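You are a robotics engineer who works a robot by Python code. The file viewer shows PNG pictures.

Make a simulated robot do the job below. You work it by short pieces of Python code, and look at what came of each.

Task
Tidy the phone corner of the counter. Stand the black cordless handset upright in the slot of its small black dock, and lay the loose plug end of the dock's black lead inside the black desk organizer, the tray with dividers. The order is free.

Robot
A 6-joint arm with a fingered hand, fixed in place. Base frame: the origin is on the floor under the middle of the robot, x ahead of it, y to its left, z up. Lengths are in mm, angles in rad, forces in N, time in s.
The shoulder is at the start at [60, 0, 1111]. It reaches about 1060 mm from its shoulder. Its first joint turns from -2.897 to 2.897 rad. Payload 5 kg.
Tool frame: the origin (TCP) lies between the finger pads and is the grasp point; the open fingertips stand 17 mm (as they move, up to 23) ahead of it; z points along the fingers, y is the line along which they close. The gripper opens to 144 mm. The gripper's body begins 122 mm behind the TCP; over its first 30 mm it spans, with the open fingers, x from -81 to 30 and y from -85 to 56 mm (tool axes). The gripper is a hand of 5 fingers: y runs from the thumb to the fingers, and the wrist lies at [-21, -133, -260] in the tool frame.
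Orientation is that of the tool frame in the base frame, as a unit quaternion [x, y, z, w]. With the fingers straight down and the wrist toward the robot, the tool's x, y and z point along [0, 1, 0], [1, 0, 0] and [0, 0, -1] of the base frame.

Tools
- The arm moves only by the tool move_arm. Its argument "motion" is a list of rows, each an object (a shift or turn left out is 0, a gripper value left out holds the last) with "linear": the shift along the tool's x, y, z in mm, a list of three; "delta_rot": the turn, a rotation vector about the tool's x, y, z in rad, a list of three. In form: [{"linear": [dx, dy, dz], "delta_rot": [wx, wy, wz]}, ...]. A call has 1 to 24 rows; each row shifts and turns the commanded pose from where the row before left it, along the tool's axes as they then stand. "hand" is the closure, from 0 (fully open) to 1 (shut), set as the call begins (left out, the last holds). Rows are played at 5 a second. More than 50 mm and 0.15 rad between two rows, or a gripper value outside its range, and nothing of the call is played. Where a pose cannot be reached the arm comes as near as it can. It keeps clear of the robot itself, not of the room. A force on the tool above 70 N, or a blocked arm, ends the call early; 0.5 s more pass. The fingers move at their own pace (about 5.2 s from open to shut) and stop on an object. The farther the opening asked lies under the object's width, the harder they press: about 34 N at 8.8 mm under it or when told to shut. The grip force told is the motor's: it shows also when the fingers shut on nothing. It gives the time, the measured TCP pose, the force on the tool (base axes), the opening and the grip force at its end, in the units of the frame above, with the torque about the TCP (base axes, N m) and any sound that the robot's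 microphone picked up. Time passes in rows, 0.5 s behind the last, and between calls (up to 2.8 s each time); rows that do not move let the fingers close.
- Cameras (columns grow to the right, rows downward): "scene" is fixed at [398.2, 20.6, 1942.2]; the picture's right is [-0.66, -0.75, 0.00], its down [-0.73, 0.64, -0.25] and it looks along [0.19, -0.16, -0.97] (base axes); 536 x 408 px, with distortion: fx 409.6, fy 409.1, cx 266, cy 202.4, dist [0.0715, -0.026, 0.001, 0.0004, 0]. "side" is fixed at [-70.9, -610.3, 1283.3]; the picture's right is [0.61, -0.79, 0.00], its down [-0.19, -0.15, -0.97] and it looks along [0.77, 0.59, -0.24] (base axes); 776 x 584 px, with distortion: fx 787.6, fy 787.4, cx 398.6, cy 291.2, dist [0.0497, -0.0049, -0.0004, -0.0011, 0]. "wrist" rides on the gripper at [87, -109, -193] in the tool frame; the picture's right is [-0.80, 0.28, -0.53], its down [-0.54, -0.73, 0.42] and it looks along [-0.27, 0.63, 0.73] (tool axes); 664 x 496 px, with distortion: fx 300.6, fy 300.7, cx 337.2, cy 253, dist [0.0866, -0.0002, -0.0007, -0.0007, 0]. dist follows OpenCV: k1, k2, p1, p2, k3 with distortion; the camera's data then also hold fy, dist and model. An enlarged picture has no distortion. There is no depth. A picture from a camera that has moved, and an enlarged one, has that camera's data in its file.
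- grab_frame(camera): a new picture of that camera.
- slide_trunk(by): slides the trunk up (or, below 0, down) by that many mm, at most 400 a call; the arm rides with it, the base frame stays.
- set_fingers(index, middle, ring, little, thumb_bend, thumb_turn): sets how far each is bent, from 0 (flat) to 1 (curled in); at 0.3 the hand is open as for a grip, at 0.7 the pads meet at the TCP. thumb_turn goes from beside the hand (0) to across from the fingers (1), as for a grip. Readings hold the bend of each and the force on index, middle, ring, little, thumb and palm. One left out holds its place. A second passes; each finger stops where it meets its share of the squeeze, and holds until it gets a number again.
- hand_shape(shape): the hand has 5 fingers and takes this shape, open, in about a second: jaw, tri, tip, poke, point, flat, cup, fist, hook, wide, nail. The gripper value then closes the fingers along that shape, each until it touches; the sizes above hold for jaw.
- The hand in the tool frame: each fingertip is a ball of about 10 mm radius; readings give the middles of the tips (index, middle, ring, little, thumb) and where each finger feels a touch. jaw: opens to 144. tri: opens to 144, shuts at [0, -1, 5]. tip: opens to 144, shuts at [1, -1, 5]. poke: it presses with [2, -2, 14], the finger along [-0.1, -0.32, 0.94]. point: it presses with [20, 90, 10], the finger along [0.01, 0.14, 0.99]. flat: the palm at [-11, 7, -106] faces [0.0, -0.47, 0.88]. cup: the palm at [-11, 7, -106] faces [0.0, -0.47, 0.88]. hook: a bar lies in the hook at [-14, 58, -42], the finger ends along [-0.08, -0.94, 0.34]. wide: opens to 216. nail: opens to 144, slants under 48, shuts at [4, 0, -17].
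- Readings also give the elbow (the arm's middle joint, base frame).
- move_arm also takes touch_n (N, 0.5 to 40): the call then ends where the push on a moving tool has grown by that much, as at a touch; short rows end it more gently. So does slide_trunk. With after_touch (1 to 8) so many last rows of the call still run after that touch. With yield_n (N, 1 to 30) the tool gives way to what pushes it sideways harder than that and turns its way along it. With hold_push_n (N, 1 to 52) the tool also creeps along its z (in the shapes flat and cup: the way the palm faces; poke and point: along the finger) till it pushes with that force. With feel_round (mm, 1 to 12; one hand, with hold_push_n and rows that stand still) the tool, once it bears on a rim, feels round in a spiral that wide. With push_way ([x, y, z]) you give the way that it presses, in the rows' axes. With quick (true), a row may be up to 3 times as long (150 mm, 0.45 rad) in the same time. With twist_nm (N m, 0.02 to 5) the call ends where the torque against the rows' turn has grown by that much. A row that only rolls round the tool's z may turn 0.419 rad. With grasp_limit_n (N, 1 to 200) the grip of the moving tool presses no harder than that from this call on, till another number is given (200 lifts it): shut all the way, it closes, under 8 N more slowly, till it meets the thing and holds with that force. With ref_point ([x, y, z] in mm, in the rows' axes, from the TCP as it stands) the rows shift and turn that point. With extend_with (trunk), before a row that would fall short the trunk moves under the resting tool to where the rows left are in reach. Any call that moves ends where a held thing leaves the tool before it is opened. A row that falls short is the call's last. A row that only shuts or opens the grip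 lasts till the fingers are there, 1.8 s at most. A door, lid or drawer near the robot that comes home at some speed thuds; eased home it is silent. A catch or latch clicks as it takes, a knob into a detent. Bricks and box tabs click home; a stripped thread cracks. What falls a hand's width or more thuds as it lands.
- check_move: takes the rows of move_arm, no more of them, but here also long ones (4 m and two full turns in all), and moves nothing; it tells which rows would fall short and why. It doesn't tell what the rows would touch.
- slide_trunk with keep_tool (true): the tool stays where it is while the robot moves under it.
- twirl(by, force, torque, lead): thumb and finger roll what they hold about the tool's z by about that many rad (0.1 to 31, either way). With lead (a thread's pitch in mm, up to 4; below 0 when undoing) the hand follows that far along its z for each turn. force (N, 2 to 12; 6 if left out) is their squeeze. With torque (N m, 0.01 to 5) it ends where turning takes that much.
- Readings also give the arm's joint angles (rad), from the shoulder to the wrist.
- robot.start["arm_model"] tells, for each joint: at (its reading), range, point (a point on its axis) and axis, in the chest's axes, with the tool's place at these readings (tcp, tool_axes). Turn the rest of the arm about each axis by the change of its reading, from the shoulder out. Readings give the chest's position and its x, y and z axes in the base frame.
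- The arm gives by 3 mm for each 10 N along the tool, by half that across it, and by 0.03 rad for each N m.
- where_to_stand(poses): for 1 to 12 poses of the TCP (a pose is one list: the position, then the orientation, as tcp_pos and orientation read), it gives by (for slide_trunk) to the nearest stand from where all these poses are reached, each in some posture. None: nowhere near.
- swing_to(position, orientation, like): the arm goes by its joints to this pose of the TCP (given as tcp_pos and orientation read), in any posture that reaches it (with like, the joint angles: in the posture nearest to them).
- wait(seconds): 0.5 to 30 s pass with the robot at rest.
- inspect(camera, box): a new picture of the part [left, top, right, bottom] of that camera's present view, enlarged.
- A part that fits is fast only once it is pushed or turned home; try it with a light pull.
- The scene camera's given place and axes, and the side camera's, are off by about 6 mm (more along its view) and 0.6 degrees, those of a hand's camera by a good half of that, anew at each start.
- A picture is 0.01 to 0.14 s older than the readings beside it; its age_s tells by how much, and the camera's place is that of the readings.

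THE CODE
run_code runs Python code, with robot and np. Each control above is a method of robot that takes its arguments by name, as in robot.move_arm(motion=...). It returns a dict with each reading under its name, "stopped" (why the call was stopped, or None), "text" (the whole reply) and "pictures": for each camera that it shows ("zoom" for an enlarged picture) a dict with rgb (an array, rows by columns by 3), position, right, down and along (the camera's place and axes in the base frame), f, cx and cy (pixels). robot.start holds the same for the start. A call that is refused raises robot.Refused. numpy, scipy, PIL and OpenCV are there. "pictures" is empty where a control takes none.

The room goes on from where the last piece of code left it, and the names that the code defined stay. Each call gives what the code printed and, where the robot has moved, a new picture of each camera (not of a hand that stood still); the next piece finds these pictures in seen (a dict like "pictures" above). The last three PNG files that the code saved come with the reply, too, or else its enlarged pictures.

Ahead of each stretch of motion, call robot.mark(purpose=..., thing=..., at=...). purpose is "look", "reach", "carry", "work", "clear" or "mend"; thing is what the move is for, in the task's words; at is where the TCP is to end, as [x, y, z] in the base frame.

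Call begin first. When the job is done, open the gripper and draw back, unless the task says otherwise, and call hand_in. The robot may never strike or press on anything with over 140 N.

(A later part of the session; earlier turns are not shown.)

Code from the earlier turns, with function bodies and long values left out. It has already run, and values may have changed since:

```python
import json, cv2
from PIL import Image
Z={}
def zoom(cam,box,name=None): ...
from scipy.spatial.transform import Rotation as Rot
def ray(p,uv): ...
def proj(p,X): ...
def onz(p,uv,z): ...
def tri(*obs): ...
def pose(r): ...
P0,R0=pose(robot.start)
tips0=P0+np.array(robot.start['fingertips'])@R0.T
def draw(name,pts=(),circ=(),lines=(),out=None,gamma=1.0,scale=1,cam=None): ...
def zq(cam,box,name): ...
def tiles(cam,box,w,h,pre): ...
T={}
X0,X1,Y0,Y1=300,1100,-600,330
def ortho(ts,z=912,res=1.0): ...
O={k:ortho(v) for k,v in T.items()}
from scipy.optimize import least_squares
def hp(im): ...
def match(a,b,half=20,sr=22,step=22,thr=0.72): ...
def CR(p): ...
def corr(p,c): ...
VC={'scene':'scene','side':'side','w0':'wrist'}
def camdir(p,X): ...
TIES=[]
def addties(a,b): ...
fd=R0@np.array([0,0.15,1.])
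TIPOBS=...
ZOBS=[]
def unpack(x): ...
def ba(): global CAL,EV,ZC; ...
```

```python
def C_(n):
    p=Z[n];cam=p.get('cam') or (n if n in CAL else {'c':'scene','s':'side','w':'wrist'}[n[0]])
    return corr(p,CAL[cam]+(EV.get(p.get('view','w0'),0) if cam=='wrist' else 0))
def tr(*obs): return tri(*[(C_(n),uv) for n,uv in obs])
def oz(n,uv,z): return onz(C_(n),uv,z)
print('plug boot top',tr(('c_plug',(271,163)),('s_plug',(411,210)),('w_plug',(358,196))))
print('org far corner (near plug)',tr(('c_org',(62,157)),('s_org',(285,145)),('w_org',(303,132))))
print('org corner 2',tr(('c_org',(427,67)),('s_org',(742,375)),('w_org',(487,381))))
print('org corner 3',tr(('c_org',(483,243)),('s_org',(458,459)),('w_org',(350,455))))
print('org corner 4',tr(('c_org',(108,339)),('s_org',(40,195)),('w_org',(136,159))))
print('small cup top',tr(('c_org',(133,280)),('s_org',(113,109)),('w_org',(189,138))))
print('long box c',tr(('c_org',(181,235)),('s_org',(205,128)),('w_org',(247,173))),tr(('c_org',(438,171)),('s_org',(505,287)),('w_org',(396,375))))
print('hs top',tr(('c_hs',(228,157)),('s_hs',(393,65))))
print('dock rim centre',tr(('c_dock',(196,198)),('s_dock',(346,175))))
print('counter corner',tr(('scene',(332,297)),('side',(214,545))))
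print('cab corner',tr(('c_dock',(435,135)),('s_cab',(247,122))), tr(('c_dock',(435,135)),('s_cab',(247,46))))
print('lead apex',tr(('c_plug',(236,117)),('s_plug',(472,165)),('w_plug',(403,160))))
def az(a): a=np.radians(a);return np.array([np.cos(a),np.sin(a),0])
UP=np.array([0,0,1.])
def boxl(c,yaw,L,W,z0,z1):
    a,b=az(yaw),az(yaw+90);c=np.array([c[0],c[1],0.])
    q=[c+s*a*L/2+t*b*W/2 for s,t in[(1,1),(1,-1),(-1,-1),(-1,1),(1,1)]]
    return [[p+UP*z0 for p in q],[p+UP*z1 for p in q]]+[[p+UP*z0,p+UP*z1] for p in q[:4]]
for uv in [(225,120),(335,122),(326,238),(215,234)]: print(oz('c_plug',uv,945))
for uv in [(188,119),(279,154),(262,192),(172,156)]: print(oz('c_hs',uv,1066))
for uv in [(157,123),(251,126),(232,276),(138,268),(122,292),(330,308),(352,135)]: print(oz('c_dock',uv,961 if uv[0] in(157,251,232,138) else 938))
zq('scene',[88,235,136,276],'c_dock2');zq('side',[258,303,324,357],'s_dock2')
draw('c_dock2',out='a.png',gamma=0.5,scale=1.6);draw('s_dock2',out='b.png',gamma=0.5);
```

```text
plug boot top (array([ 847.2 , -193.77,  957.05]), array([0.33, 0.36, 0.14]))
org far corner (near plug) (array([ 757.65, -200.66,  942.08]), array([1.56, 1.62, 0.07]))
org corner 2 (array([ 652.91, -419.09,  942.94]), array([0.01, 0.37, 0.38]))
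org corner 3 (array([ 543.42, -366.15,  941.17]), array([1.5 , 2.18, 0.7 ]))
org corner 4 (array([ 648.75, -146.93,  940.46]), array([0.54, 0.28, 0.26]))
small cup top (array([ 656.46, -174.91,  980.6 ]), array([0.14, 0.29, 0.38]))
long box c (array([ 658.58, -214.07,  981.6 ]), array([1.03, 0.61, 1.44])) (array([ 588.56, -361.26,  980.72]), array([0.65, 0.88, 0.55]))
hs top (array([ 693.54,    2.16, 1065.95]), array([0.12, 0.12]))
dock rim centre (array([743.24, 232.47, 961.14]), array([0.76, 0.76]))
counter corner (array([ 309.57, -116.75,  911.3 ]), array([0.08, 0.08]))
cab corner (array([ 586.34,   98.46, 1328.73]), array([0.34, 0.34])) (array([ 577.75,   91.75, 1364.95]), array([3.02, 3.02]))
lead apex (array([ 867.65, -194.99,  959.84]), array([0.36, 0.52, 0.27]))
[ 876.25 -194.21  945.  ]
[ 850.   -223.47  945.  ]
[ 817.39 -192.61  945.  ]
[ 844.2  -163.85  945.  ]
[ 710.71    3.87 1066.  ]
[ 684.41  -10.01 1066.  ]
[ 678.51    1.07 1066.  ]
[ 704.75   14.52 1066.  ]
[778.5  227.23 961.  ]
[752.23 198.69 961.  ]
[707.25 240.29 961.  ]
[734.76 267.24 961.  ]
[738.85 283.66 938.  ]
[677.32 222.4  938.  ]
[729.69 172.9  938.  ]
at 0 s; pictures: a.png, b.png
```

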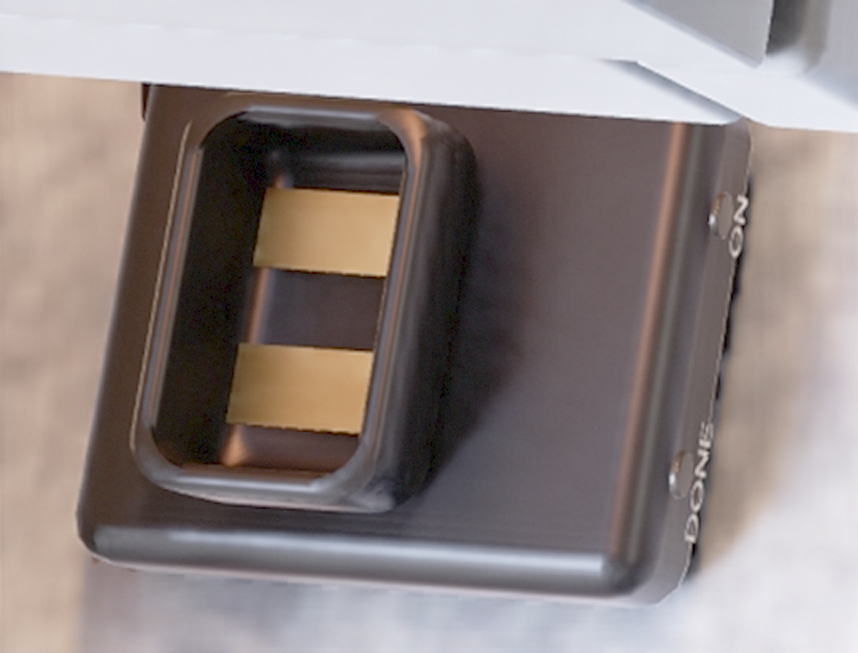

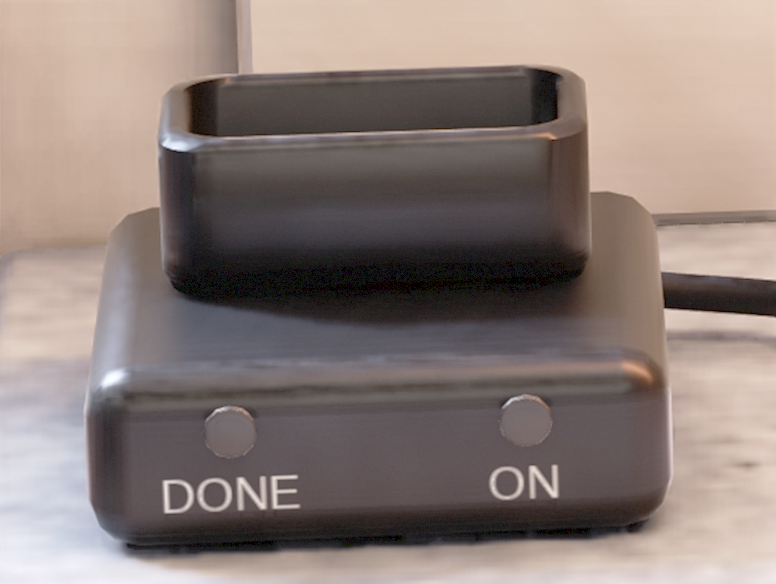

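```python
def sph(n=200):
    i=np.arange(n)+.5;ph=np.arccos(1-2*i/n);th=np.pi*(1+5**.5)*i
    return np.stack([np.cos(th)*np.sin(ph),np.sin(th)*np.sin(ph),np.cos(ph)],1)
SP=sph(600)
def rbox(c,R,dims,r):
    h=np.array(dims)/2-r
    cs=np.array([[a,b,d] for a in(-1,1) for b in(-1,1) for d in(-1,1)])*h
    return np.array(c)+(cs[:,None]+r*SP[None]).reshape(-1,3)@R.T
def Rz(a): return Rot.from_euler('z',a,degrees=True).as_matrix()
def hull(p,pts): return cv2.convexHull(proj(p,pts).astype(np.float32))
def overlay(n,ptsl=(),lines=(),gamma=.55,scale=1,cam=None):
    p=cam or C_(n);im=draw(n,lines=lines,gamma=gamma,scale=scale,cam=p)
    for pts in ptsl:
        h=(hull(p,pts)[:,0]+.5)*scale-.5
        cv2.polylines(im,[(h*16).astype(np.int32)],True,(0,255,0),1,cv2.LINE_AA,4)
    return im
def hcat(ims,out):
    H=max(i.shape[0] for i in ims)
    Image.fromarray(np.hstack([np.pad(i,((0,H-i.shape[0]),(0,0),(0,0))) for i in ims])).save(out)
def edgefit(names,model,x0,prior=None,iters=4,sr=10,mask=None):
    x=np.array(x0,float)
    for it in range(iters):
        obs=[]
        for n in names:
            p=C_(n);h=hull(p,model(x))[:,0];g=cv2.GaussianBlur(np.sqrt(p['rgb'].astype(np.float32)),(0,0),1)
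            hh=np.vstack([h,h[:1]]);s=np.r_[0,np.cumsum(np.linalg.norm(np.diff(hh,axis=0),axis=1))]
            f=lambda t:np.stack([np.interp(t%s[-1],s,hh[:,0]),np.interp(t%s[-1],s,hh[:,1])],1)
            t=np.linspace(0,s[-1],120,endpoint=False);q=f(t);tg=f(t+2)-f(t-2);nn=np.stack([tg[:,1],-tg[:,0]],1);nn/=np.linalg.norm(nn,axis=1)[:,None]
            k=np.arange(-sr,sr+.1,.5)*(1 if it<2 else .5);L=q[:,None]+k[None,:,None]*nn[:,None]
            v=cv2.remap(g,L[...,0].astype(np.float32),L[...,1].astype(np.float32),cv2.INTER_LINEAR)
            d=np.linalg.norm(v[:,2:]-v[:,:-2],axis=2);j=d.argmax(1)+1
            e=L[np.arange(len(q)),j];H,W=g.shape[:2]
            ok=(q[:,0]>sr+2)&(q[:,1]>sr+2)&(q[:,0]<W-sr-2)&(q[:,1]<H-sr-2)&(d.max(1)>.25*np.median(d.max(1)))
            if mask and n in mask: ok&=mask[n](q)
            obs.append((p,e[ok]))
        def res(x):
            M=model(x);r=[]
            for p,e in obs:
                h=hull(p,M);mm=((M.mean(0)-p['position'])@p['along'])/p['f']
                r+=[cv2.pointPolygonTest(h,(float(a),float(b)),True)*mm for a,b in e]
            if prior is not None: r+=list(prior(x))
            return np.array(r)
        s_=least_squares(lambda d:res(x+d-100),np.full(len(x),100.),diff_step=2e-4,loss='cauchy',f_scale=.3);x=x+s_.x-100
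    print('fit',x,'med',np.median(np.abs(s_.fun)));return x
hm=lambda x:rbox([x[0],x[1],(x[2]+x[3])/2],Rz(x[4]),[x[5],x[6],x[3]-x[2]],x[7])
xh=edgefit(['c_hs','s_hs','w_hs'],hm,[693.5,2,914,1066,27,48,25,8])
hcat([overlay(n,[hm(xh)]) for n in['c_hs','s_hs','w_hs']],'a.png')
xp=edgefit(['c_plug','s_plug','w_plug'],hm,[847,-193.5,913,945,-44,45,39,4])
hcat([overlay(n,[hm(xp)]) for n in['c_plug','s_plug','w_plug']],'b.png')
L=boxl([743.3,233],-43,53,31,961,961)[:1]+boxl([743.3,233],-43,61,39,940,961)
hcat([overlay('c_dock2',lines=L,scale=1.5),overlay('s_dock2',lines=L)],'c.png')
print(tr(('c_dock2',(721/1.6,215/1.6)),('s_dock2',(526,420))),tr(('c_dock2',(682/1.6,474/1.6)),('s_dock2',(230,432))))
```

```text
fit [ 694.19    3.27  912.59 1065.55   26.35   46.27   23.36    9.51] med 0.1530405272116389
fit [ 847.79 -194.12  913.06  946.62  -43.79   45.65   39.73    5.18] med 0.12103301531426197
(array([720.3 , 180.3 , 930.24]), array([0.14, 0.14])) (array([691.98, 208.4 , 930.23]), array([0.1, 0.1]))
at 0 s; pictures: a.png, b.png, c.png
```

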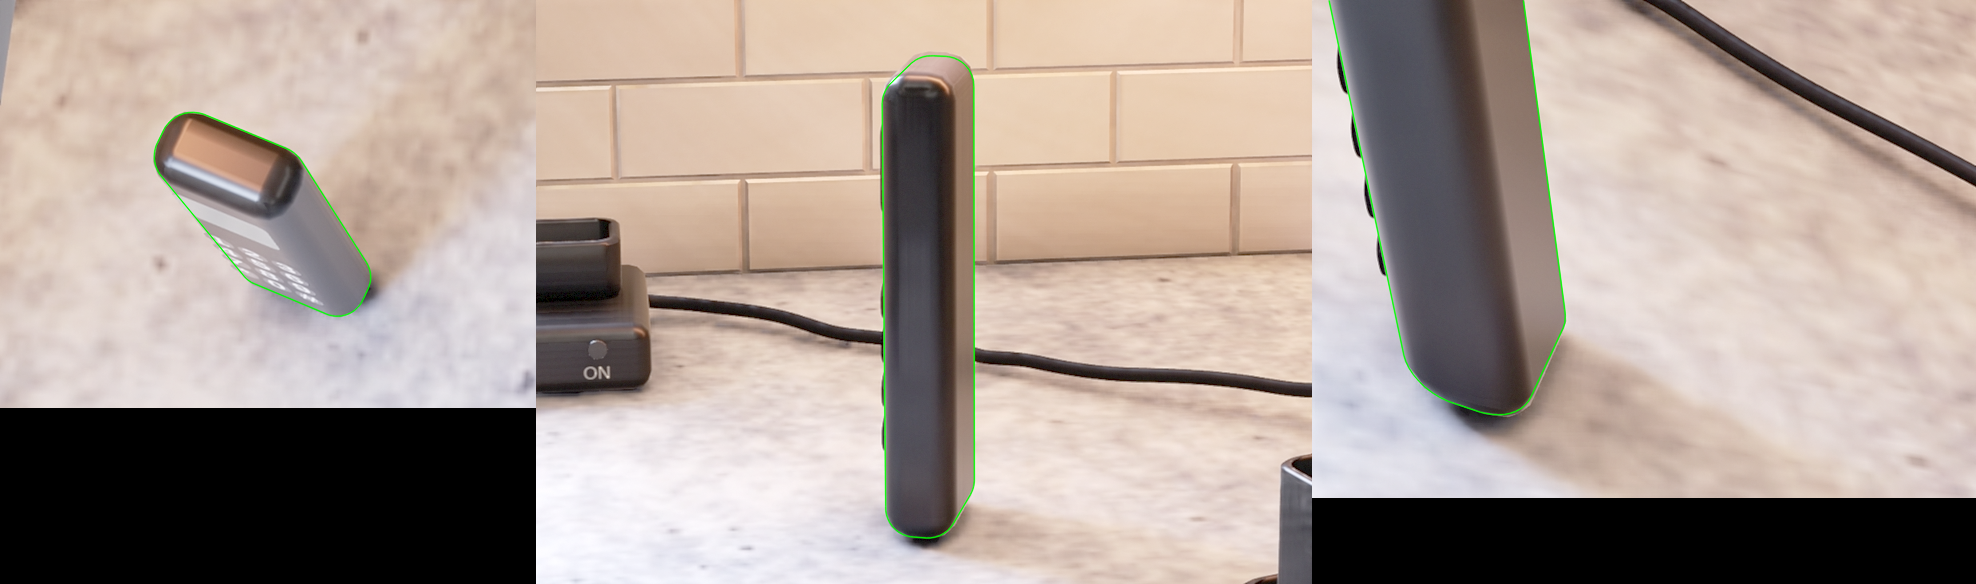

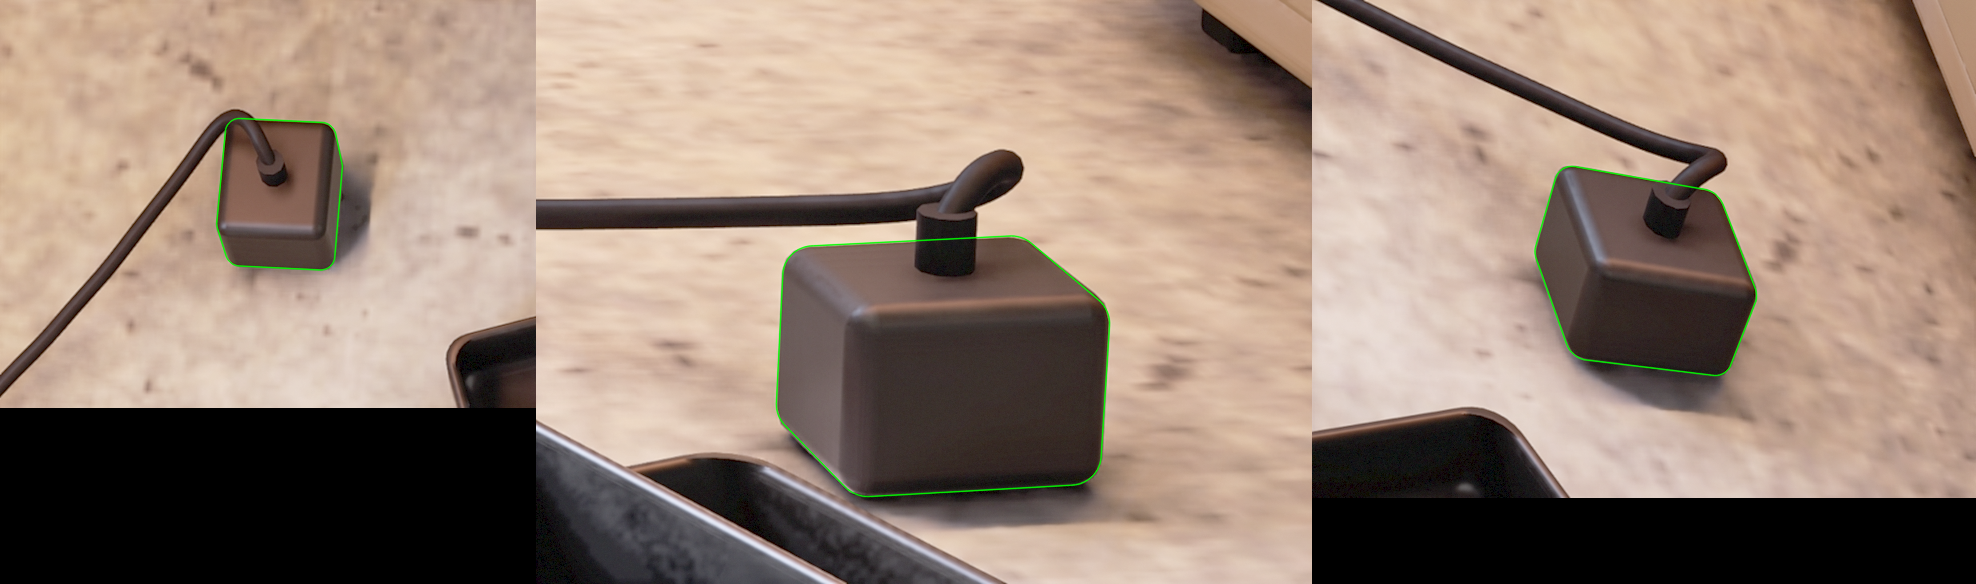

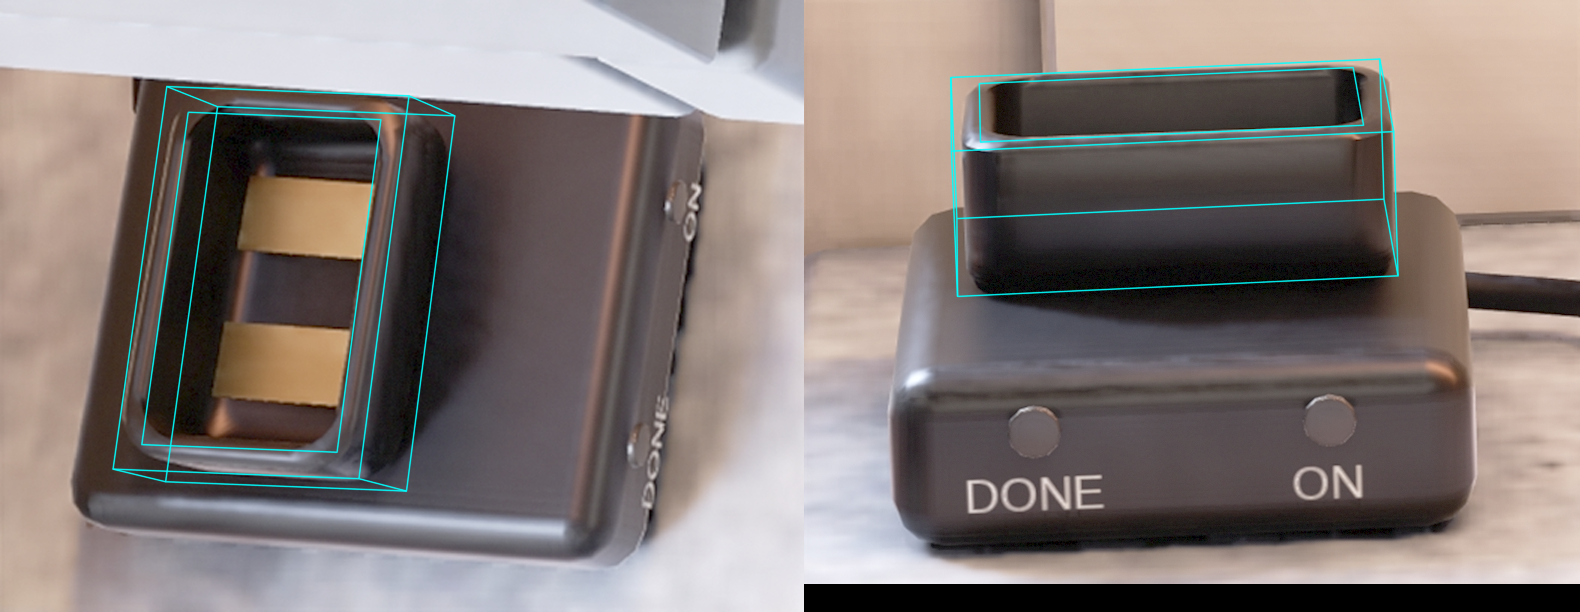

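```python
AM=robot.start['arm_model'];Q0=np.array(AM['at']);PT=np.array(AM['point']);AX=np.array(AM['axis']);RG=np.array(AM['range'])
TA=np.array(AM['tool_axes']).T
CH=np.array(robot.start['chest position'])
def fk(q,ch=None):
    ch=CH if ch is None else ch
    R=np.eye(3);t=np.zeros(3);pts=[]
    for i in range(7):
        pts.append(R@PT[i]+t+ch)
        if i==2: continue
        Ri=Rot.from_rotvec(AX[i]/np.linalg.norm(AX[i])*(q[i]-Q0[i])).as_matrix()
        t=t+R@(PT[i]-Ri@PT[i]);R=R@Ri
    return R@np.array(AM['tcp'])+t+ch,R@TA,np.array(pts)
IDX=[0,1,3,4,5,6]
def ik(P,R,q0,ch=None):
    def f(x):
        q=np.zeros(7);q[IDX]=x;p,r,_=fk(q,ch)
        return np.r_[p-P,300*Rot.from_matrix(r@R.T).as_rotvec(),0.05*(x-np.array(q0)[IDX])]
    s=least_squares(f,np.clip(np.array(q0)[IDX],RG[IDX,0]+1e-3,RG[IDX,1]-1e-3),bounds=(RG[IDX,0],RG[IDX,1]))
    q=np.zeros(7);q[IDX]=s.x;return q,np.linalg.norm(s.fun[:6])
def ori(yaz,pitch):
    # closing axis level at azimuth yaz; fingers point to azimuth yaz+90, pitch below level (90 = straight down)
    y=az(yaz);p=np.radians(pitch);z=np.cos(p)*az(yaz+90)-np.sin(p)*UP
    return np.stack([np.cross(y,z),y,z],1)
print('counter left edge',oz('scene',(332,297),912),oz('scene',(165,285),912),'front',oz('scene',(340,60),912))
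print('wall',oz('s_lead1',(110,210),912),oz('s_lead1',(770,188),912))
print('rail',oz('s_cab',(252,123),1328.7),oz('s_cab',(770,128),1328.7))
print('toaster',tr(('scene',(225,79)),('side',(672,368)),('wrist',(280,122))),tr(('scene',(216,25)),('side',(688,197)),('wrist',(331,25))))
U=az(46.6);V=az(136.6);CABU=np.array([586.3,98.5,0])@U;CABV=np.array([586.3,98.5,0])@V
print(CABU,CABV)
def rep(name,P,R,q0,ch=None):
    q,e=ik(np.array(P,float),R,q0,ch);_,_,pts=fk(q,ch);cam=P+R@[87,-109,-193]
    print(name,'q',q,'err %.1f'%e,'wrist',pts[5].round(),'u %.0f'%(pts[5]@U-CABU),'elbow',pts[3].round(),'cam',cam.round(),'u %.0f'%(cam@U-CABU));return q
for t in (90,100,105,110):
    q=rep('plug %d'%t,[848,-194,936],ori(46.2,t),Q0);q=rep('   put',[702,-228,939],ori(60,t),q)
for p in (30,35,40,45,50):
    q1=rep('hs %d'%p,[694,3,1025],ori(-63.65,p),[0,0,0,2,1.5,.4,-1]);q1=rep('   hs',[694,3,1025],ori(-63.65,p),[0,0,0,2,-1.5,.4,1]);q2=rep('   dock',[743,233,1085],ori(45.2,p),q)
```

```text
counter left edge [ 309.57 -116.61  912.  ] [598.4  173.61 912.  ] front [ 772.77 -579.53  912.  ]
wall [849.54 275.31 912.  ] [1011.68  110.03  912.  ]
rail [ 595.31  104.84 1328.7 ] [ 818.23  -77.55 1328.7 ]
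toaster (array([ 928.04, -289.69,  934.07]), array([0.38, 0.48, 0.7 ])) (array([ 924.87, -291.45, 1154.61]), array([1.66, 4.29, 4.56]))
474.4070126752743 -358.3126097760474
plug 90 q [ 0.4   1.35  0.    0.21  0.13  1.61 -1.76] err 7.2 wrist [ 762. -301. 1195.] u -170 elbow [ 385. -140. 1150.] cam [ 710. -212. 1129.] u -141
   put q [ 0.54  0.87  0.    1.08  0.23  1.53 -2.26] err 0.0 wrist [ 654. -354. 1199.] u -283 elbow [ 313. -151. 1312.] cam [ 572. -279. 1132.] u -284
plug 100 q [ 0.38  1.03  0.    0.79  0.32  1.18 -1.84] err 0.0 wrist [ 738. -273. 1196.] u -166 elbow [ 361. -121. 1259.] cam [ 687. -190. 1111.] u -141
   put q [ 0.54  0.72  0.    1.33  0.41  1.27 -2.36] err 0.0 wrist [ 614. -331. 1199.] u -293 elbow [ 286. -135. 1352.] cam [ 544. -263. 1114.] u -291
plug 105 q [ 0.37  0.94  0.    0.96  0.41  1.01 -1.89] err 0.0 wrist [ 722. -258. 1193.] u -166 elbow [ 348. -112. 1288.] cam [ 676. -180. 1100.] u -141
   put q [ 0.54  0.66  0.    1.43  0.5   1.15 -2.44] err 0.0 wrist [ 595. -320. 1196.] u -298 elbow [ 273. -128. 1367.] cam [ 531. -255. 1103.] u -295
plug 110 q [ 0.36  0.87  0.    1.09  0.5   0.86 -1.95] err 0.0 wrist [ 706. -242. 1188.] u -166 elbow [ 337. -104. 1310.] cam [ 666. -170. 1088.] u -141
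   put q [ 0.54  0.61  0.    1.53  0.61  1.04 -2.53] err 0.0 wrist [ 576. -309. 1191.] u -303 elbow [ 261. -121. 1380.] cam [ 520. -249. 1091.] u -298
hs 30 q [-0.05  0.17  0.    2.37  0.69 -0.7   1.12] err 0.0 wrist [ 423.   18. 1137.] u -171 elbow [ 160.    5. 1453.] cam [ 535.   46. 1197.] u -74
   hs q [-0.05  0.17  0.    2.37  0.69 -0.7   1.12] err 0.0 wrist [ 423.   18. 1137.] u -171 elbow [ 160.    5. 1453.] cam [ 535.   46. 1197.] u -74
   dock q [ 0.04  1.21  0.    0.46  0.49  1.99 -1.13] err 0.0 wrist [ 817.  -28. 1197.] u 66 elbow [ 405.  -13. 1200.] cam [ 754.   69. 1257.] u 93
hs 35 q [-0.06  0.15  0.    2.33  0.82 -0.58  0.88] err 0.0 wrist [ 433.   22. 1157.] u -161 elbow [ 150.    5. 1456.] cam [ 549.   53. 1207.] u -59
   hs q [-0.06  0.15  0.    2.33  0.82 -0.58  0.88] err 0.0 wrist [ 433.   22. 1157.] u -161 elbow [ 150.    5. 1456.] cam [ 549.   53. 1207.] u -59
   dock q [ 0.03  1.13  0.    0.55  0.47  1.93 -1.16] err 0.0 wrist [ 809.  -20. 1217.] u 67 elbow [ 397.   -9. 1226.] cam [ 743.   79. 1267.] u 94
hs 40 q [-0.07  0.13  0.    2.29  1.03 -0.49  0.58] err 0.0 wrist [ 444.   28. 1176.] u -149 elbow [ 144.    6. 1458.] cam [ 563.   60. 1216.] u -44
   hs q [-0.1   0.1   0.    2.22 -1.88  0.44  3.  ] err 30.4 wrist [ 461.   39. 1209.] u -129 elbow [ 135.    7. 1460.] cam [ 563.   60. 1216.] u -44
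   dock q [ 0.02  1.06  0.    0.63  0.45  1.85 -1.18] err 0.0 wrist [ 800.  -12. 1236.] u 67 elbow [ 388.   -5. 1249.] cam [ 731.   91. 1276.] u 94
hs 45 q [-0.09  0.12  0.    2.24  1.32 -0.45  0.22] err 0.0 wrist [ 456.   34. 1194.] u -136 elbow [ 141.    7. 1458.] cam [ 578.   67. 1223.] u -28
   hs q [-0.09  0.12  0.    2.22 -1.91  0.44  3.  ] err 8.1 wrist [ 461.   37. 1203.] u -130 elbow [ 140.    7. 1459.] cam [ 578.   67. 1223.] u -28
   dock q [ 0.    1.    0.    0.71  0.43  1.78 -1.19] err 0.0 wrist [ 790.   -2. 1254.] u 67 elbow [ 379.   -1. 1271.] cam [ 719.  103. 1283.] u 95
hs 50 q [-0.1   0.12  0.    2.19  1.65 -0.45 -0.14] err 0.0 wrist [ 470.   41. 1211.] u -122 elbow [ 142.    8. 1458.] cam [ 594.   75. 1229.] u -12
   hs q [-0.1   0.12  0.    2.19 -1.72  0.45  2.77] err 0.0 wrist [ 470.   41. 1211.] u -121 elbow [ 142.    8. 1458.] cam [ 594.   75. 1229.] u -12
   dock q [-0.01  0.93  0.    0.78  0.41  1.7  -1.2 ] err 0.0 wrist [ 779.    9. 1271.] u 68 elbow [ 368.    4. 1291.] cam [ 707.  115. 1289.] u 95
at 0 s; pictures: none, as the robot has not moved
```

```python
PIT=32
HS=np.array([694.2,3.3,0]);SL=np.array([743.3,232.8,0])
Rg=ori(-63.65,PIT);Rd=ori(45.2,PIT)
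Pg=HS-6*az(26.35)+1014*UP
Ppre=Pg-75*Rg[:,2]
qg=rep('grasp',Pg,Rg,[0,0,0,2,.8,-.6,1]);qpre=rep('pre',Ppre,Rg,qg)
HP=np.array(robot.start['fingertips']+[[-11,7,-106],[0,-70,-60],[20,90,-50],[-70,60,-80]])
def hsdist(X):
    d=(X-HS-989*UP)@Rz(26.35);return np.linalg.norm(np.maximum(np.abs(d)-[23,12,77],0),axis=1).min()
for s in np.linspace(0,1,16):
    q=Q0+(qpre-Q0)*s;P,R,pts=fk(q);X=P+HP@R.T;cam=P+R@[95,-128,-215]
    print('%.2f'%s,P.round(),'min z %.0f'%X[:,2].min(),'hs %.0f'%hsdist(X),'max u %.0f'%((X@U).max()-CABU),'max z %.0f'%X[:,2].max(),'cam u %.0f z %.0f'%(cam@U-CABU,cam[2]))
print()
ql=rep('lift',Pg+50*UP,Rg,qg);qd=rep('hover',SL-6*az(135.2)+1080*UP,Rd,[0,1.1,0,.5,.5,1.9,-1.1])
bot=Rg.T@(HS+912.5*UP-Pg)
for s in np.linspace(0,1,16):
    q=ql+(qd-ql)*s;P,R,pts=fk(q);X=P+HP@R.T;cam=P+R@[95,-128,-215]
    print('%.2f'%s,P.round(),'bottom',(P+R@bot).round(),'tilt %.0f'%np.degrees(np.arccos(min(1,(R@Rg.T)[2,2]))),'max u %.0f'%((X@U).max()-CABU),'cam u %.0f z %.0f'%(cam@U-CABU,cam[2]),'wrist u %.0f z %.0f'%(pts[5]@U-CABU,pts[5][2]))
print('wall u',np.array([849.5,275.3,0])@U-CABU)
```

```text
grasp q [-0.05  0.18  0.    2.37  0.7  -0.68  1.07] err 0.0 wrist [ 422.   17. 1134.] u -172 elbow [ 161.    5. 1453.] cam [ 535.   46. 1190.] u -73
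pre q [ 0.04 -0.07  0.    2.53  0.6  -0.56  1.04] err 0.0 wrist [ 365.  -11. 1174.] u -232 elbow [  76.   -1. 1467.] cam [ 478.   18. 1230.] u -133
0.00 [ 431. -447. 1190.] min z 1184 hs 467 max u -427 max z 1296 cam u -522 z 1405
0.07 [ 461. -427. 1171.] min z 1163 hs 440 max u -398 max z 1276 cam u -477 z 1389
0.13 [ 489. -404. 1152.] min z 1144 hs 413 max u -369 max z 1257 cam u -433 z 1374
0.20 [ 517. -379. 1134.] min z 1126 hs 388 max u -340 max z 1238 cam u -389 z 1358
0.27 [ 542. -353. 1117.] min z 1109 hs 362 max u -312 max z 1221 cam u -348 z 1343
0.33 [ 566. -325. 1102.] min z 1094 hs 330 max u -286 max z 1204 cam u -309 z 1328
0.40 [ 587. -296. 1088.] min z 1081 hs 286 max u -259 max z 1189 cam u -273 z 1315
0.47 [ 606. -267. 1076.] min z 1069 hs 243 max u -231 max z 1175 cam u -240 z 1303
0.53 [ 621. -236. 1066.] min z 1058 hs 202 max u -205 max z 1162 cam u -211 z 1292
0.60 [ 634. -206. 1058.] min z 1048 hs 164 max u -181 max z 1150 cam u -186 z 1283
0.67 [ 643. -175. 1052.] min z 1039 hs 128 max u -149 max z 1139 cam u -166 z 1275
0.73 [ 648. -145. 1048.] min z 1032 hs 98 max u -118 max z 1129 cam u -151 z 1268
0.80 [ 650. -115. 1046.] min z 1027 hs 76 max u -89 max z 1120 cam u -140 z 1262
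0.87 [ 648.  -85. 1046.] min z 1023 hs 62 max u -65 max z 1113 cam u -135 z 1257
0.93 [ 642.  -56. 1049.] min z 1020 hs 64 max u -45 max z 1106 cam u -135 z 1253
1.00 [ 632.  -28. 1054.] min z 1016 hs 78 max u -29 max z 1101 cam u -140 z 1248

lift q [-0.05  0.06  0.    2.35  0.8  -0.55  0.88] err 0.0 wrist [ 422.   17. 1184.] u -172 elbow [ 119.    3. 1463.] cam [ 535.   46. 1240.] u -73
hover q [ 0.04  1.23  0.    0.42  0.47  1.99 -1.13] err 0.0 wrist [ 818.  -29. 1200.] u 66 elbow [ 406.  -14. 1193.] cam [ 754.   68. 1256.] u 93
0.00 [ 689.    1. 1064.] bottom [694.   3. 962.] tilt 0 max u 30 cam u -80 z 1258 wrist u -172 z 1184
0.07 [ 719.   22. 1052.] bottom [716.  25. 950.] tilt 5 max u 60 cam u -45 z 1261 wrist u -144 z 1194
0.13 [ 746.   45. 1041.] bottom [734.  47. 940.] tilt 9 max u 88 cam u -12 z 1262 wrist u -117 z 1203
0.20 [ 768.   70. 1033.] bottom [750.  70. 933.] tilt 13 max u 113 cam u 19 z 1263 wrist u -92 z 1210
0.27 [ 787.   94. 1027.] bottom [763.  93. 928.] tilt 16 max u 148 cam u 46 z 1264 wrist u -69 z 1216
0.33 [ 801.  118. 1023.] bottom [773. 114. 925.] tilt 18 max u 185 cam u 70 z 1266 wrist u -46 z 1220
0.40 [ 810.  141. 1022.] bottom [780. 134. 925.] tilt 20 max u 218 cam u 89 z 1267 wrist u -26 z 1223
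0.47 [ 816.  162. 1022.] bottom [785. 153. 926.] tilt 21 max u 247 cam u 105 z 1269 wrist u -8 z 1225
0.53 [ 818.  181. 1025.] bottom [787. 169. 929.] tilt 21 max u 271 cam u 115 z 1271 wrist u 9 z 1225
0.60 [ 816.  197. 1029.] bottom [788. 183. 933.] tilt 20 max u 290 cam u 122 z 1274 wrist u 23 z 1224
0.67 [ 811.  210. 1035.] bottom [786. 196. 938.] tilt 18 max u 303 cam u 123 z 1276 wrist u 36 z 1222
0.73 [ 804.  220. 1042.] bottom [781. 206. 944.] tilt 16 max u 311 cam u 120 z 1277 wrist u 46 z 1220
0.80 [ 793.  226. 1050.] bottom [775. 215. 951.] tilt 13 max u 314 cam u 114 z 1278 wrist u 55 z 1216
0.87 [ 780.  230. 1060.] bottom [767. 222. 959.] tilt 9 max u 313 cam u 103 z 1278 wrist u 61 z 1211
0.93 [ 765.  231. 1070.] bottom [756. 228. 968.] tilt 5 max u 306 cam u 90 z 1277 wrist u 65 z 1206
1.00 [ 748.  229. 1080.] bottom [743. 233. 978.] tilt 0 max u 295 cam u 74 z 1274 wrist u 66 z 1200
wall u 309.2998346713927
at 0 s; pictures: none, as the robot has not moved
```

```python
q=ql
A=Pg+50*UP;B=SL-6*az(135.2)+1080*UP
for s in np.linspace(0,1,15):
    q=rep('%.2f'%s,A+(B-A)*s,ori(-63.65+108.85*s,PIT),q)
qq=q
C=np.array([830,-180,1020.])
for s in np.linspace(0,1,8):
    q=rep('%.2f'%s,B+(C-B)*s,ori(45.2,PIT+(102-PIT)*s),q)
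q=rep('plug',[848,-194,936],ori(46,102),q)
q=rep('put',[700,-228,939],ori(50,102),q)
q=rep('plug ii',[848,-194,936],ori(-44,90),q)
```

```text
0.00 q [-0.05  0.06  0.    2.35  0.8  -0.55  0.88] err 0.0 wrist [ 422.   17. 1184.] u -172 elbow [ 119.    3. 1463.] cam [ 535.   46. 1240.] u -73
0.07 q [ 0.01  0.06  0.    2.34  0.4  -0.47  1.12] err 0.0 wrist [ 426.   -3. 1185.] u -184 elbow [ 121.   -0. 1462.] cam [ 535.   41. 1241.] u -77
0.14 q [ 0.06  0.09  0.    2.31 -0.04 -0.45  1.44] err 0.0 wrist [ 436.  -23. 1186.] u -192 elbow [ 129.   -4. 1461.] cam [ 537.   36. 1242.] u -79
0.21 q [ 0.1   0.12  0.    2.26 -0.44 -0.49  1.75] err 0.0 wrist [ 450.  -41. 1187.] u -195 elbow [ 141.   -8. 1458.] cam [ 542.   30. 1243.] u -80
0.29 q [ 0.14  0.17  0.    2.2  -0.75 -0.57  2.  ] err 0.0 wrist [ 468.  -58. 1188.] u -195 elbow [ 156.  -14. 1454.] cam [ 550.   25. 1245.] u -78
0.36 q [ 0.17  0.22  0.    2.12 -0.97 -0.67  2.18] err 0.0 wrist [ 492.  -73. 1190.] u -189 elbow [ 175.  -19. 1448.] cam [ 562.   21. 1246.] u -73
0.43 q [ 0.18  0.29  0.    2.03 -1.13 -0.78  2.32] err 0.0 wrist [ 519.  -85. 1191.] u -179 elbow [ 196.  -25. 1440.] cam [ 575.   18. 1247.] u -66
0.50 q [ 0.19  0.36  0.    1.92 -1.25 -0.9   2.44] err 0.0 wrist [ 549.  -93. 1192.] u -164 elbow [ 218.  -30. 1429.] cam [ 592.   16. 1248.] u -56
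0.57 q [ 0.18  0.44  0.    1.8  -1.34 -1.02  2.53] err 0.0 wrist [ 583.  -98. 1193.] u -145 elbow [ 242.  -34. 1416.] cam [ 610.   16. 1249.] u -43
0.64 q [ 0.17  0.52  0.    1.66 -1.41 -1.14  2.62] err 0.0 wrist [ 620.  -98. 1194.] u -120 elbow [ 267.  -36. 1399.] cam [ 631.   18. 1250.] u -27
0.71 q [ 0.16  0.61  0.    1.51 -1.45 -1.28  2.71] err 0.0 wrist [ 658.  -94. 1195.] u -91 elbow [ 293.  -37. 1378.] cam [ 654.   23. 1251.] u -9
0.79 q [ 0.13  0.72  0.    1.34 -1.48 -1.42  2.81] err 0.0 wrist [ 698.  -85. 1196.] u -57 elbow [ 320.  -35. 1353.] cam [ 678.   30. 1253.] u 13
0.86 q [ 0.1   0.83  0.    1.14 -1.48 -1.57  2.92] err 0.0 wrist [ 738.  -72. 1198.] u -19 elbow [ 347.  -30. 1321.] cam [ 703.   40. 1254.] u 37
0.93 q [ 0.07  0.95  0.    0.94 -1.46 -1.71  3.  ] err 7.5 wrist [ 770.  -53. 1196.] u 16 elbow [ 369.  -23. 1287.] cam [ 728.   53. 1255.] u 64
1.00 q [ 0.05  1.    0.    0.85 -1.43 -1.79  3.  ] err 28.8 wrist [ 784.  -33. 1192.] u 40 elbow [ 379.  -14. 1269.] cam [ 754.   68. 1256.] u 93
0.00 q [ 0.05  1.    0.    0.85 -1.43 -1.79  3.  ] err 28.8 wrist [ 784.  -33. 1192.] u 40 elbow [ 379.  -14. 1269.] cam [ 754.   68. 1256.] u 93
0.14 q [ 0.1   1.03  0.    0.72 -1.55 -1.83  3.  ] err 17.5 wrist [ 791.  -72. 1225.] u 17 elbow [ 382.  -32. 1260.] cam [ 743.   33. 1265.] u 60
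0.29 q [ 0.14  1.09  0.    0.55 -1.64 -1.89  3.  ] err 5.5 wrist [ 796. -108. 1254.] u -6 elbow [ 388.  -48. 1242.] cam [ 730.   -1. 1269.] u 26
0.43 q [ 0.19  1.09  0.    0.5  -1.76 -1.86  2.9 ] err 0.0 wrist [ 789. -140. 1274.] u -34 elbow [ 385.  -63. 1242.] cam [ 716.  -34. 1266.] u -7
0.57 q [ 0.23  1.01  0.    0.61 -1.91 -1.72  2.68] err 0.0 wrist [ 772. -170. 1287.] u -68 elbow [ 372.  -75. 1267.] cam [ 701.  -66. 1256.] u -40
0.71 q [ 0.28  0.94  0.    0.72 -2.04 -1.55  2.46] err 0.0 wrist [ 753. -198. 1292.] u -101 elbow [ 357.  -85. 1289.] cam [ 688.  -99. 1240.] u -74
0.86 q [ 0.32  0.88  0.    0.83 -2.14 -1.37  2.23] err 0.0 wrist [ 733. -225. 1289.] u -134 elbow [ 342.  -94. 1307.] cam [ 675. -133. 1218.] u -107
1.00 q [ 0.37  0.84  0.    0.93 -2.21 -1.18  2.  ] err 0.0 wrist [ 712. -251. 1279.] u -167 elbow [ 330. -104. 1320.] cam [ 664. -169. 1191.] u -141
plug q [ 0.38  0.99  0.    0.86 -2.19 -1.11  1.89] err 0.0 wrist [ 731. -267. 1195.] u -166 elbow [ 355. -117. 1273.] cam [ 682. -185. 1107.] u -140
put q [ 0.53  0.63  0.    1.48 -2.05 -1.04  1.47] err 0.0 wrist [ 589. -309. 1198.] u -294 elbow [ 267. -121. 1375.] cam [ 534. -231. 1110.] u -275
plug ii q [ 0.17  0.85  0.    1.1  -0.76  0.82  0.72] err 0.0 wrist [ 737. -117. 1196.] u -53 elbow [ 348.  -50. 1315.] cam [ 830.  -56. 1129.] u 55
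at 0 s; pictures: none, as the robot has not moved
```

```python
def carry(p,dz,seed,n=13,v=False,zt=1012):
    ch=CH+dz*UP;A=HS-6*az(26.35)+zt*UP;B=SL-6*az(135.2)+(zt+62)*UP;q=seed;qs=[];es=[]
    for s in np.linspace(1,0,n):
        P=A+(B-A)*s;P[2]=zt+62*min(1,s*4+.5*(s>0))
        q,e=ik(P,ori(-63.65+108.85*s,p),q,ch);qs.append(q);es.append(e)
        if v: print('%.2f'%s,q,e)
    qs=np.array(qs);R=ori(45.2,p)
    print(p,dz,'err %.0f'%max(es),'dock',qs[0,[3,4,5,6]],'pick',qs[-1,[1,3,4,5,6]],'min|q6| %.2f'%np.abs(qs[:,5]).min(),'camz %.0f wristz %.0f'%((B+R@[95,-128,-215])[2],(B+R@[-21,-133,-260])[2]))
for p in (30,35,40,45,50):
    for dz in (0,-50,-100,-150): carry(p,dz,[0,1.1,0,.5,.5,1.9,-1.1])
print()
for p in (40,45,50,55):
    for dz in (60,0,-50): carry(p,dz,[0,1.1,0,.5,-1.5,-1.9,2.9])
```

```text
30 0 err 51 dock [ 0.38  0.48  2.02 -1.12] pick [ 0.22  2.4   2.86  0.77 -1.99] min|q6| 0.50 camz 1264 wristz 1186
30 -50 err 53 dock [ 0.21  0.45  2.1  -1.03] pick [ 0.08  2.37  2.86  0.55 -1.88] min|q6| 0.35 camz 1264 wristz 1186
30 -100 err 52 dock [ 0.21  0.45  2.11 -0.98] pick [-0.04  2.32  2.86  0.33 -1.76] min|q6| 0.18 camz 1264 wristz 1186
30 -150 err 19 dock [ 0.21  0.46  2.12 -0.93] pick [-0.12  2.28  1.15 -0.36  0.41] min|q6| 0.09 camz 1264 wristz 1186
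35 0 err 59 dock [ 0.5   0.46  1.94 -1.16] pick [ 0.18  2.36  2.86  0.57 -1.94] min|q6| 0.35 camz 1275 wristz 1206
35 -50 err 58 dock [ 0.28  0.41  2.05 -1.07] pick [ 0.05  2.32  2.86  0.35 -1.82] min|q6| 0.19 camz 1275 wristz 1206
35 -100 err 8 dock [ 0.21  0.4   2.09 -1.01] pick [-0.05  2.29  1.18 -0.4   0.38] min|q6| 0.10 camz 1275 wristz 1206
35 -150 err 18 dock [ 0.21  0.4   2.11 -0.96] pick [-0.13  2.23 -1.76  0.35  2.92] min|q6| 0.16 camz 1275 wristz 1206
40 0 err 65 dock [ 0.6   0.44  1.86 -1.18] pick [ 0.14  2.31  2.86  0.37 -1.87] min|q6| 0.20 camz 1285 wristz 1225
40 -50 err 0 dock [ 0.45  0.39  1.96 -1.12] pick [ 0.04  2.28  1.2  -0.43  0.35] min|q6| 0.06 camz 1285 wristz 1225
40 -100 err 5 dock [ 0.21  0.34  2.07 -1.03] pick [-0.05  2.23 -1.78  0.38  2.91] min|q6| 0.11 camz 1285 wristz 1225
40 -150 err 16 dock [ 0.21  0.35  2.09 -0.98] pick [-0.12  2.17 -1.4   0.39  2.5 ] min|q6| 0.25 camz 1285 wristz 1225
45 0 err 0 dock [ 0.68  0.42  1.78 -1.2 ] pick [ 0.14  2.27  1.24 -0.46  0.32] min|q6| 0.07 camz 1293 wristz 1243
45 -50 err 0 dock [ 0.55  0.37  1.88 -1.14] pick [ 0.04  2.23 -1.8   0.42  2.89] min|q6| 0.09 camz 1293 wristz 1243
45 -100 err 2 dock [ 0.21  0.29  2.05 -1.05] pick [-0.04  2.17 -1.46  0.42  2.51] min|q6| 0.23 camz 1293 wristz 1243
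45 -150 err 14 dock [ 0.21  0.29  2.07 -1.  ] pick [-0.1   2.1  -1.18  0.48  2.18] min|q6| 0.37 camz 1293 wristz 1243
50 0 err 0 dock [ 0.76  0.41  1.7  -1.21] pick [ 0.14  2.21  1.56 -0.45 -0.04] min|q6| 0.11 camz 1300 wristz 1260
50 -50 err 0 dock [ 0.64  0.35  1.8  -1.16] pick [ 0.05  2.17 -1.5   0.46  2.53] min|q6| 0.22 camz 1300 wristz 1260
50 -100 err 0 dock [ 0.38  0.27  1.95 -1.09] pick [-0.02  2.11 -1.24  0.51  2.21] min|q6| 0.36 camz 1300 wristz 1260
50 -150 err 11 dock [ 0.21  0.23  2.05 -1.03] pick [-0.07  2.04 -1.05  0.59  1.95] min|q6| 0.50 camz 1300 wristz 1260

40 60 err 0 dock [ 0.68 -1.55 -1.78  3.  ] pick [ 0.3   2.32  0.81 -0.66  0.92] min|q6| 0.39 camz 1285 wristz 1225
40 0 err 13 dock [ 0.78 -1.54 -1.76  3.  ] pick [ 0.15  2.31  0.97 -0.52  0.66] min|q6| 0.20 camz 1285 wristz 1225
40 -50 err 27 dock [ 0.85 -1.54 -1.75  3.  ] pick [ 0.03  2.24 -1.88  0.41  3.  ] min|q6| 0.06 camz 1285 wristz 1225
45 60 err 0 dock [ 0.77 -1.64 -1.69  2.91] pick [ 0.27  2.28  0.99 -0.57  0.65] min|q6| 0.25 camz 1293 wristz 1243
45 0 err 5 dock [ 0.74 -1.62 -1.74  3.  ] pick [ 0.14  2.27  1.24 -0.46  0.32] min|q6| 0.07 camz 1293 wristz 1243
45 -50 err 19 dock [ 0.81 -1.61 -1.73  3.  ] pick [ 0.04  2.23 -1.8   0.42  2.89] min|q6| 0.01 camz 1293 wristz 1243
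50 60 err 0 dock [ 0.85 -1.72 -1.6   2.83] pick [ 0.26  2.24  1.23 -0.51  0.34] min|q6| 0.14 camz 1300 wristz 1260
50 0 err 2 dock [ 0.76 -1.7  -1.7   2.97] pick [ 0.14  2.21 -1.81  0.45  2.87] min|q6| 0.11 camz 1300 wristz 1260
50 -50 err 20 dock [ 0.78 -1.69 -1.71  3.  ] pick [ 0.05  2.17 -1.5   0.46  2.53] min|q6| 0.17 camz 1300 wristz 1260
55 60 err 0 dock [ 0.92 -1.8  -1.51  2.75] pick [ 0.26  2.18 -1.87  0.49  2.89] min|q6| 0.01 camz 1305 wristz 1275
55 0 err 21 dock [ 0.84 -1.79 -1.61  2.89] pick [ 0.15  2.15 -1.53  0.49  2.53] min|q6| 0.09 camz 1305 wristz 1275
55 -50 err 39 dock [ 0.75 -1.77 -1.69  3.  ] pick [ 0.07  2.11 -1.29  0.54  2.23] min|q6| 0.15 camz 1305 wristz 1275
at 0 s; pictures: none, as the robot has not moved
```

```python
PIT=37
Rg=ori(-63.65,PIT);Rd=ori(45.2,PIT)
Pg=HS-6*az(26.35)+1014*UP
def show(r):
    global LAST,CH
    LAST=r
    if 'chest position' in r: CH=np.array(r['chest position'])
    print(r['text'])
for dz in(-140,-160,-180):
    ch=CH+dz*UP
    qg=rep('grasp',Pg,Rg,[0,0,0,2.2,-1.4,.4,2.5],ch)
    Ppre=Pg-70*Rg[:,2];qpre=rep('pre',Ppre,Rg,qg,ch)
ch=CH-160*UP;qpre=rep('pre',Ppre,Rg,qg,ch)
for s in np.linspace(0,1,11):
    q=Q0+(qpre-Q0)*s;P,R,pts=fk(q,ch);X=P+HP@R.T;cam=P+R@[95,-128,-215]
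    print('%.2f'%s,P.round(),'min z %.0f'%X[:,2].min(),'hs %.0f'%hsdist(X),'max u %.0f'%((X@U).max()-CABU),'cam u %.0f z %.0f'%(cam@U-CABU,cam[2]))
robot.mark(purpose='reach',thing='black cordless handset',at=Pg.round(1).tolist())
show(robot.hand_shape(shape='tri'))
show(robot.slide_trunk(by=-160))
```

```text
grasp q [-0.06 -0.11  0.    2.22 -1.67  0.36  2.81] err 0.0 wrist [ 432.   22. 1154.] u -161 elbow [  59.   -0. 1328.] cam [ 549.   53. 1200.] u -58
pre q [ 0.01 -0.31  0.    2.28 -1.23  0.32  2.34] err 0.0 wrist [ 382.   -3. 1196.] u -214 elbow [ -11.    1. 1321.] cam [ 499.   28. 1242.] u -111
grasp q [-0.06 -0.14  0.    2.19 -1.5   0.36  2.63] err 0.0 wrist [ 432.   22. 1154.] u -161 elbow [  50.   -1. 1308.] cam [ 549.   53. 1200.] u -58
pre q [ 0.01 -0.33  0.    2.25 -1.08  0.35  2.16] err 0.0 wrist [ 382.   -3. 1196.] u -214 elbow [ -17.    1. 1299.] cam [ 499.   28. 1242.] u -111
grasp q [-0.06 -0.16  0.    2.16 -1.35  0.38  2.47] err 0.0 wrist [ 432.   22. 1154.] u -161 elbow [  43.   -1. 1287.] cam [ 549.   53. 1200.] u -58
pre q [ 0.01 -0.34  0.    2.21 -0.96  0.39  2.02] err 0.0 wrist [ 382.   -3. 1196.] u -214 elbow [ -22.    1. 1278.] cam [ 499.   28. 1242.] u -111
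pre q [ 0.01 -0.33  0.    2.25 -1.08  0.35  2.16] err 0.0 wrist [ 382.   -3. 1196.] u -214 elbow [ -17.    1. 1299.] cam [ 499.   28. 1242.] u -111
0.00 [ 431. -447. 1030.] min z 1024 hs 439 max u -427 cam u -522 z 1245
0.10 [ 444. -411. 1013.] min z 997 hs 418 max u -402 cam u -450 z 1246
0.20 [ 460. -379. 1001.] min z 979 hs 403 max u -384 cam u -384 z 1239
0.30 [ 479. -352.  993.] min z 971 hs 389 max u -367 cam u -325 z 1230
0.40 [ 503. -325.  990.] min z 973 hs 343 max u -348 cam u -274 z 1222
0.50 [ 530. -296.  992.] min z 981 hs 292 max u -312 cam u -230 z 1219
0.60 [ 561. -262. 1000.] min z 993 hs 237 max u -258 cam u -191 z 1223
0.70 [ 591. -219. 1012.] min z 1000 hs 178 max u -199 cam u -160 z 1232
0.80 [ 618. -164. 1027.] min z 1014 hs 118 max u -137 cam u -136 z 1243
0.90 [ 635.  -98. 1043.] min z 1024 hs 70 max u -76 cam u -121 z 1254
1.00 [ 639.  -24. 1056.] min z 1023 hs 75 max u -22 cam u -116 z 1261
time_s: 0.9
tcp_pos: [430.8, -449.1, 1189.6]
orientation: [0.708, 0.707, 0.0, 0.0]
force: [-0.5, 0.1, -0.1]
torque: [0.01, 0.03, -0.01]
gripper_width: 142.2
grip_force: 0.1
shape: tri
bend: [0.31, 0.3, 0.92, 0.92, 0.31, 0.97]
finger forces: [0.0, 0.0, 0.0, 0.0, 0.0, 0.0]
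fingertips: [[12.3, 81.3, 5.3], [-12.8, 82.3, 6.1], [-35.5, -10.4, -70.7], [-52.0, -12.9, -79.2], [-0.2, -82.5, 3.4]]
joint angles: [1.101, 0.213, 0.0, 1.45, 0.194, 1.445, -1.655]
elbow: [110.8, -102.8, 1447.6]
trunk travel left (down, up): [-520.0, 70.0]
chest position: [0.6, -1.2, 1111.6]
chest axes: [[1.0, -0.0001, -0.0003], [0.0001, 1.0, 0.0008], [0.0003, -0.0008, 1.0]]
time_s: 3.4
tcp_pos: [430.5, -449.1, 1028.0]
orientation: [0.708, 0.707, 0.001, -0.001]
force: [0.1, -0.6, 0.2]
torque: [0.02, -0.03, -0.03]
gripper_width: 142.2
grip_force: 0.0
shape: tri
bend: [0.31, 0.3, 0.95, 0.96, 0.3, 0.97]
finger forces: [0.1, 0.0, 0.0, 0.1, 0.1, 0.0]
fingertips: [[13.5, 81.1, 4.9], [-12.8, 82.3, 6.1], [-34.9, -9.8, -78.1], [-50.8, -12.4, -87.0], [-0.2, -82.5, 3.4]]
joint angles: [1.101, 0.213, 0.0, 1.45, 0.194, 1.445, -1.656]
elbow: [111.4, -99.4, 1288.3]
trunk travel left (down, up): [-360.0, 230.0]
chest position: [0.3, 0.3, 951.3]
chest axes: [[1.0, 0.0, -0.0004], [0.0, 1.0, 0.0009], [0.0004, -0.0009, 1.0]]
at 3 s; pictures: scene, wrist, side
```

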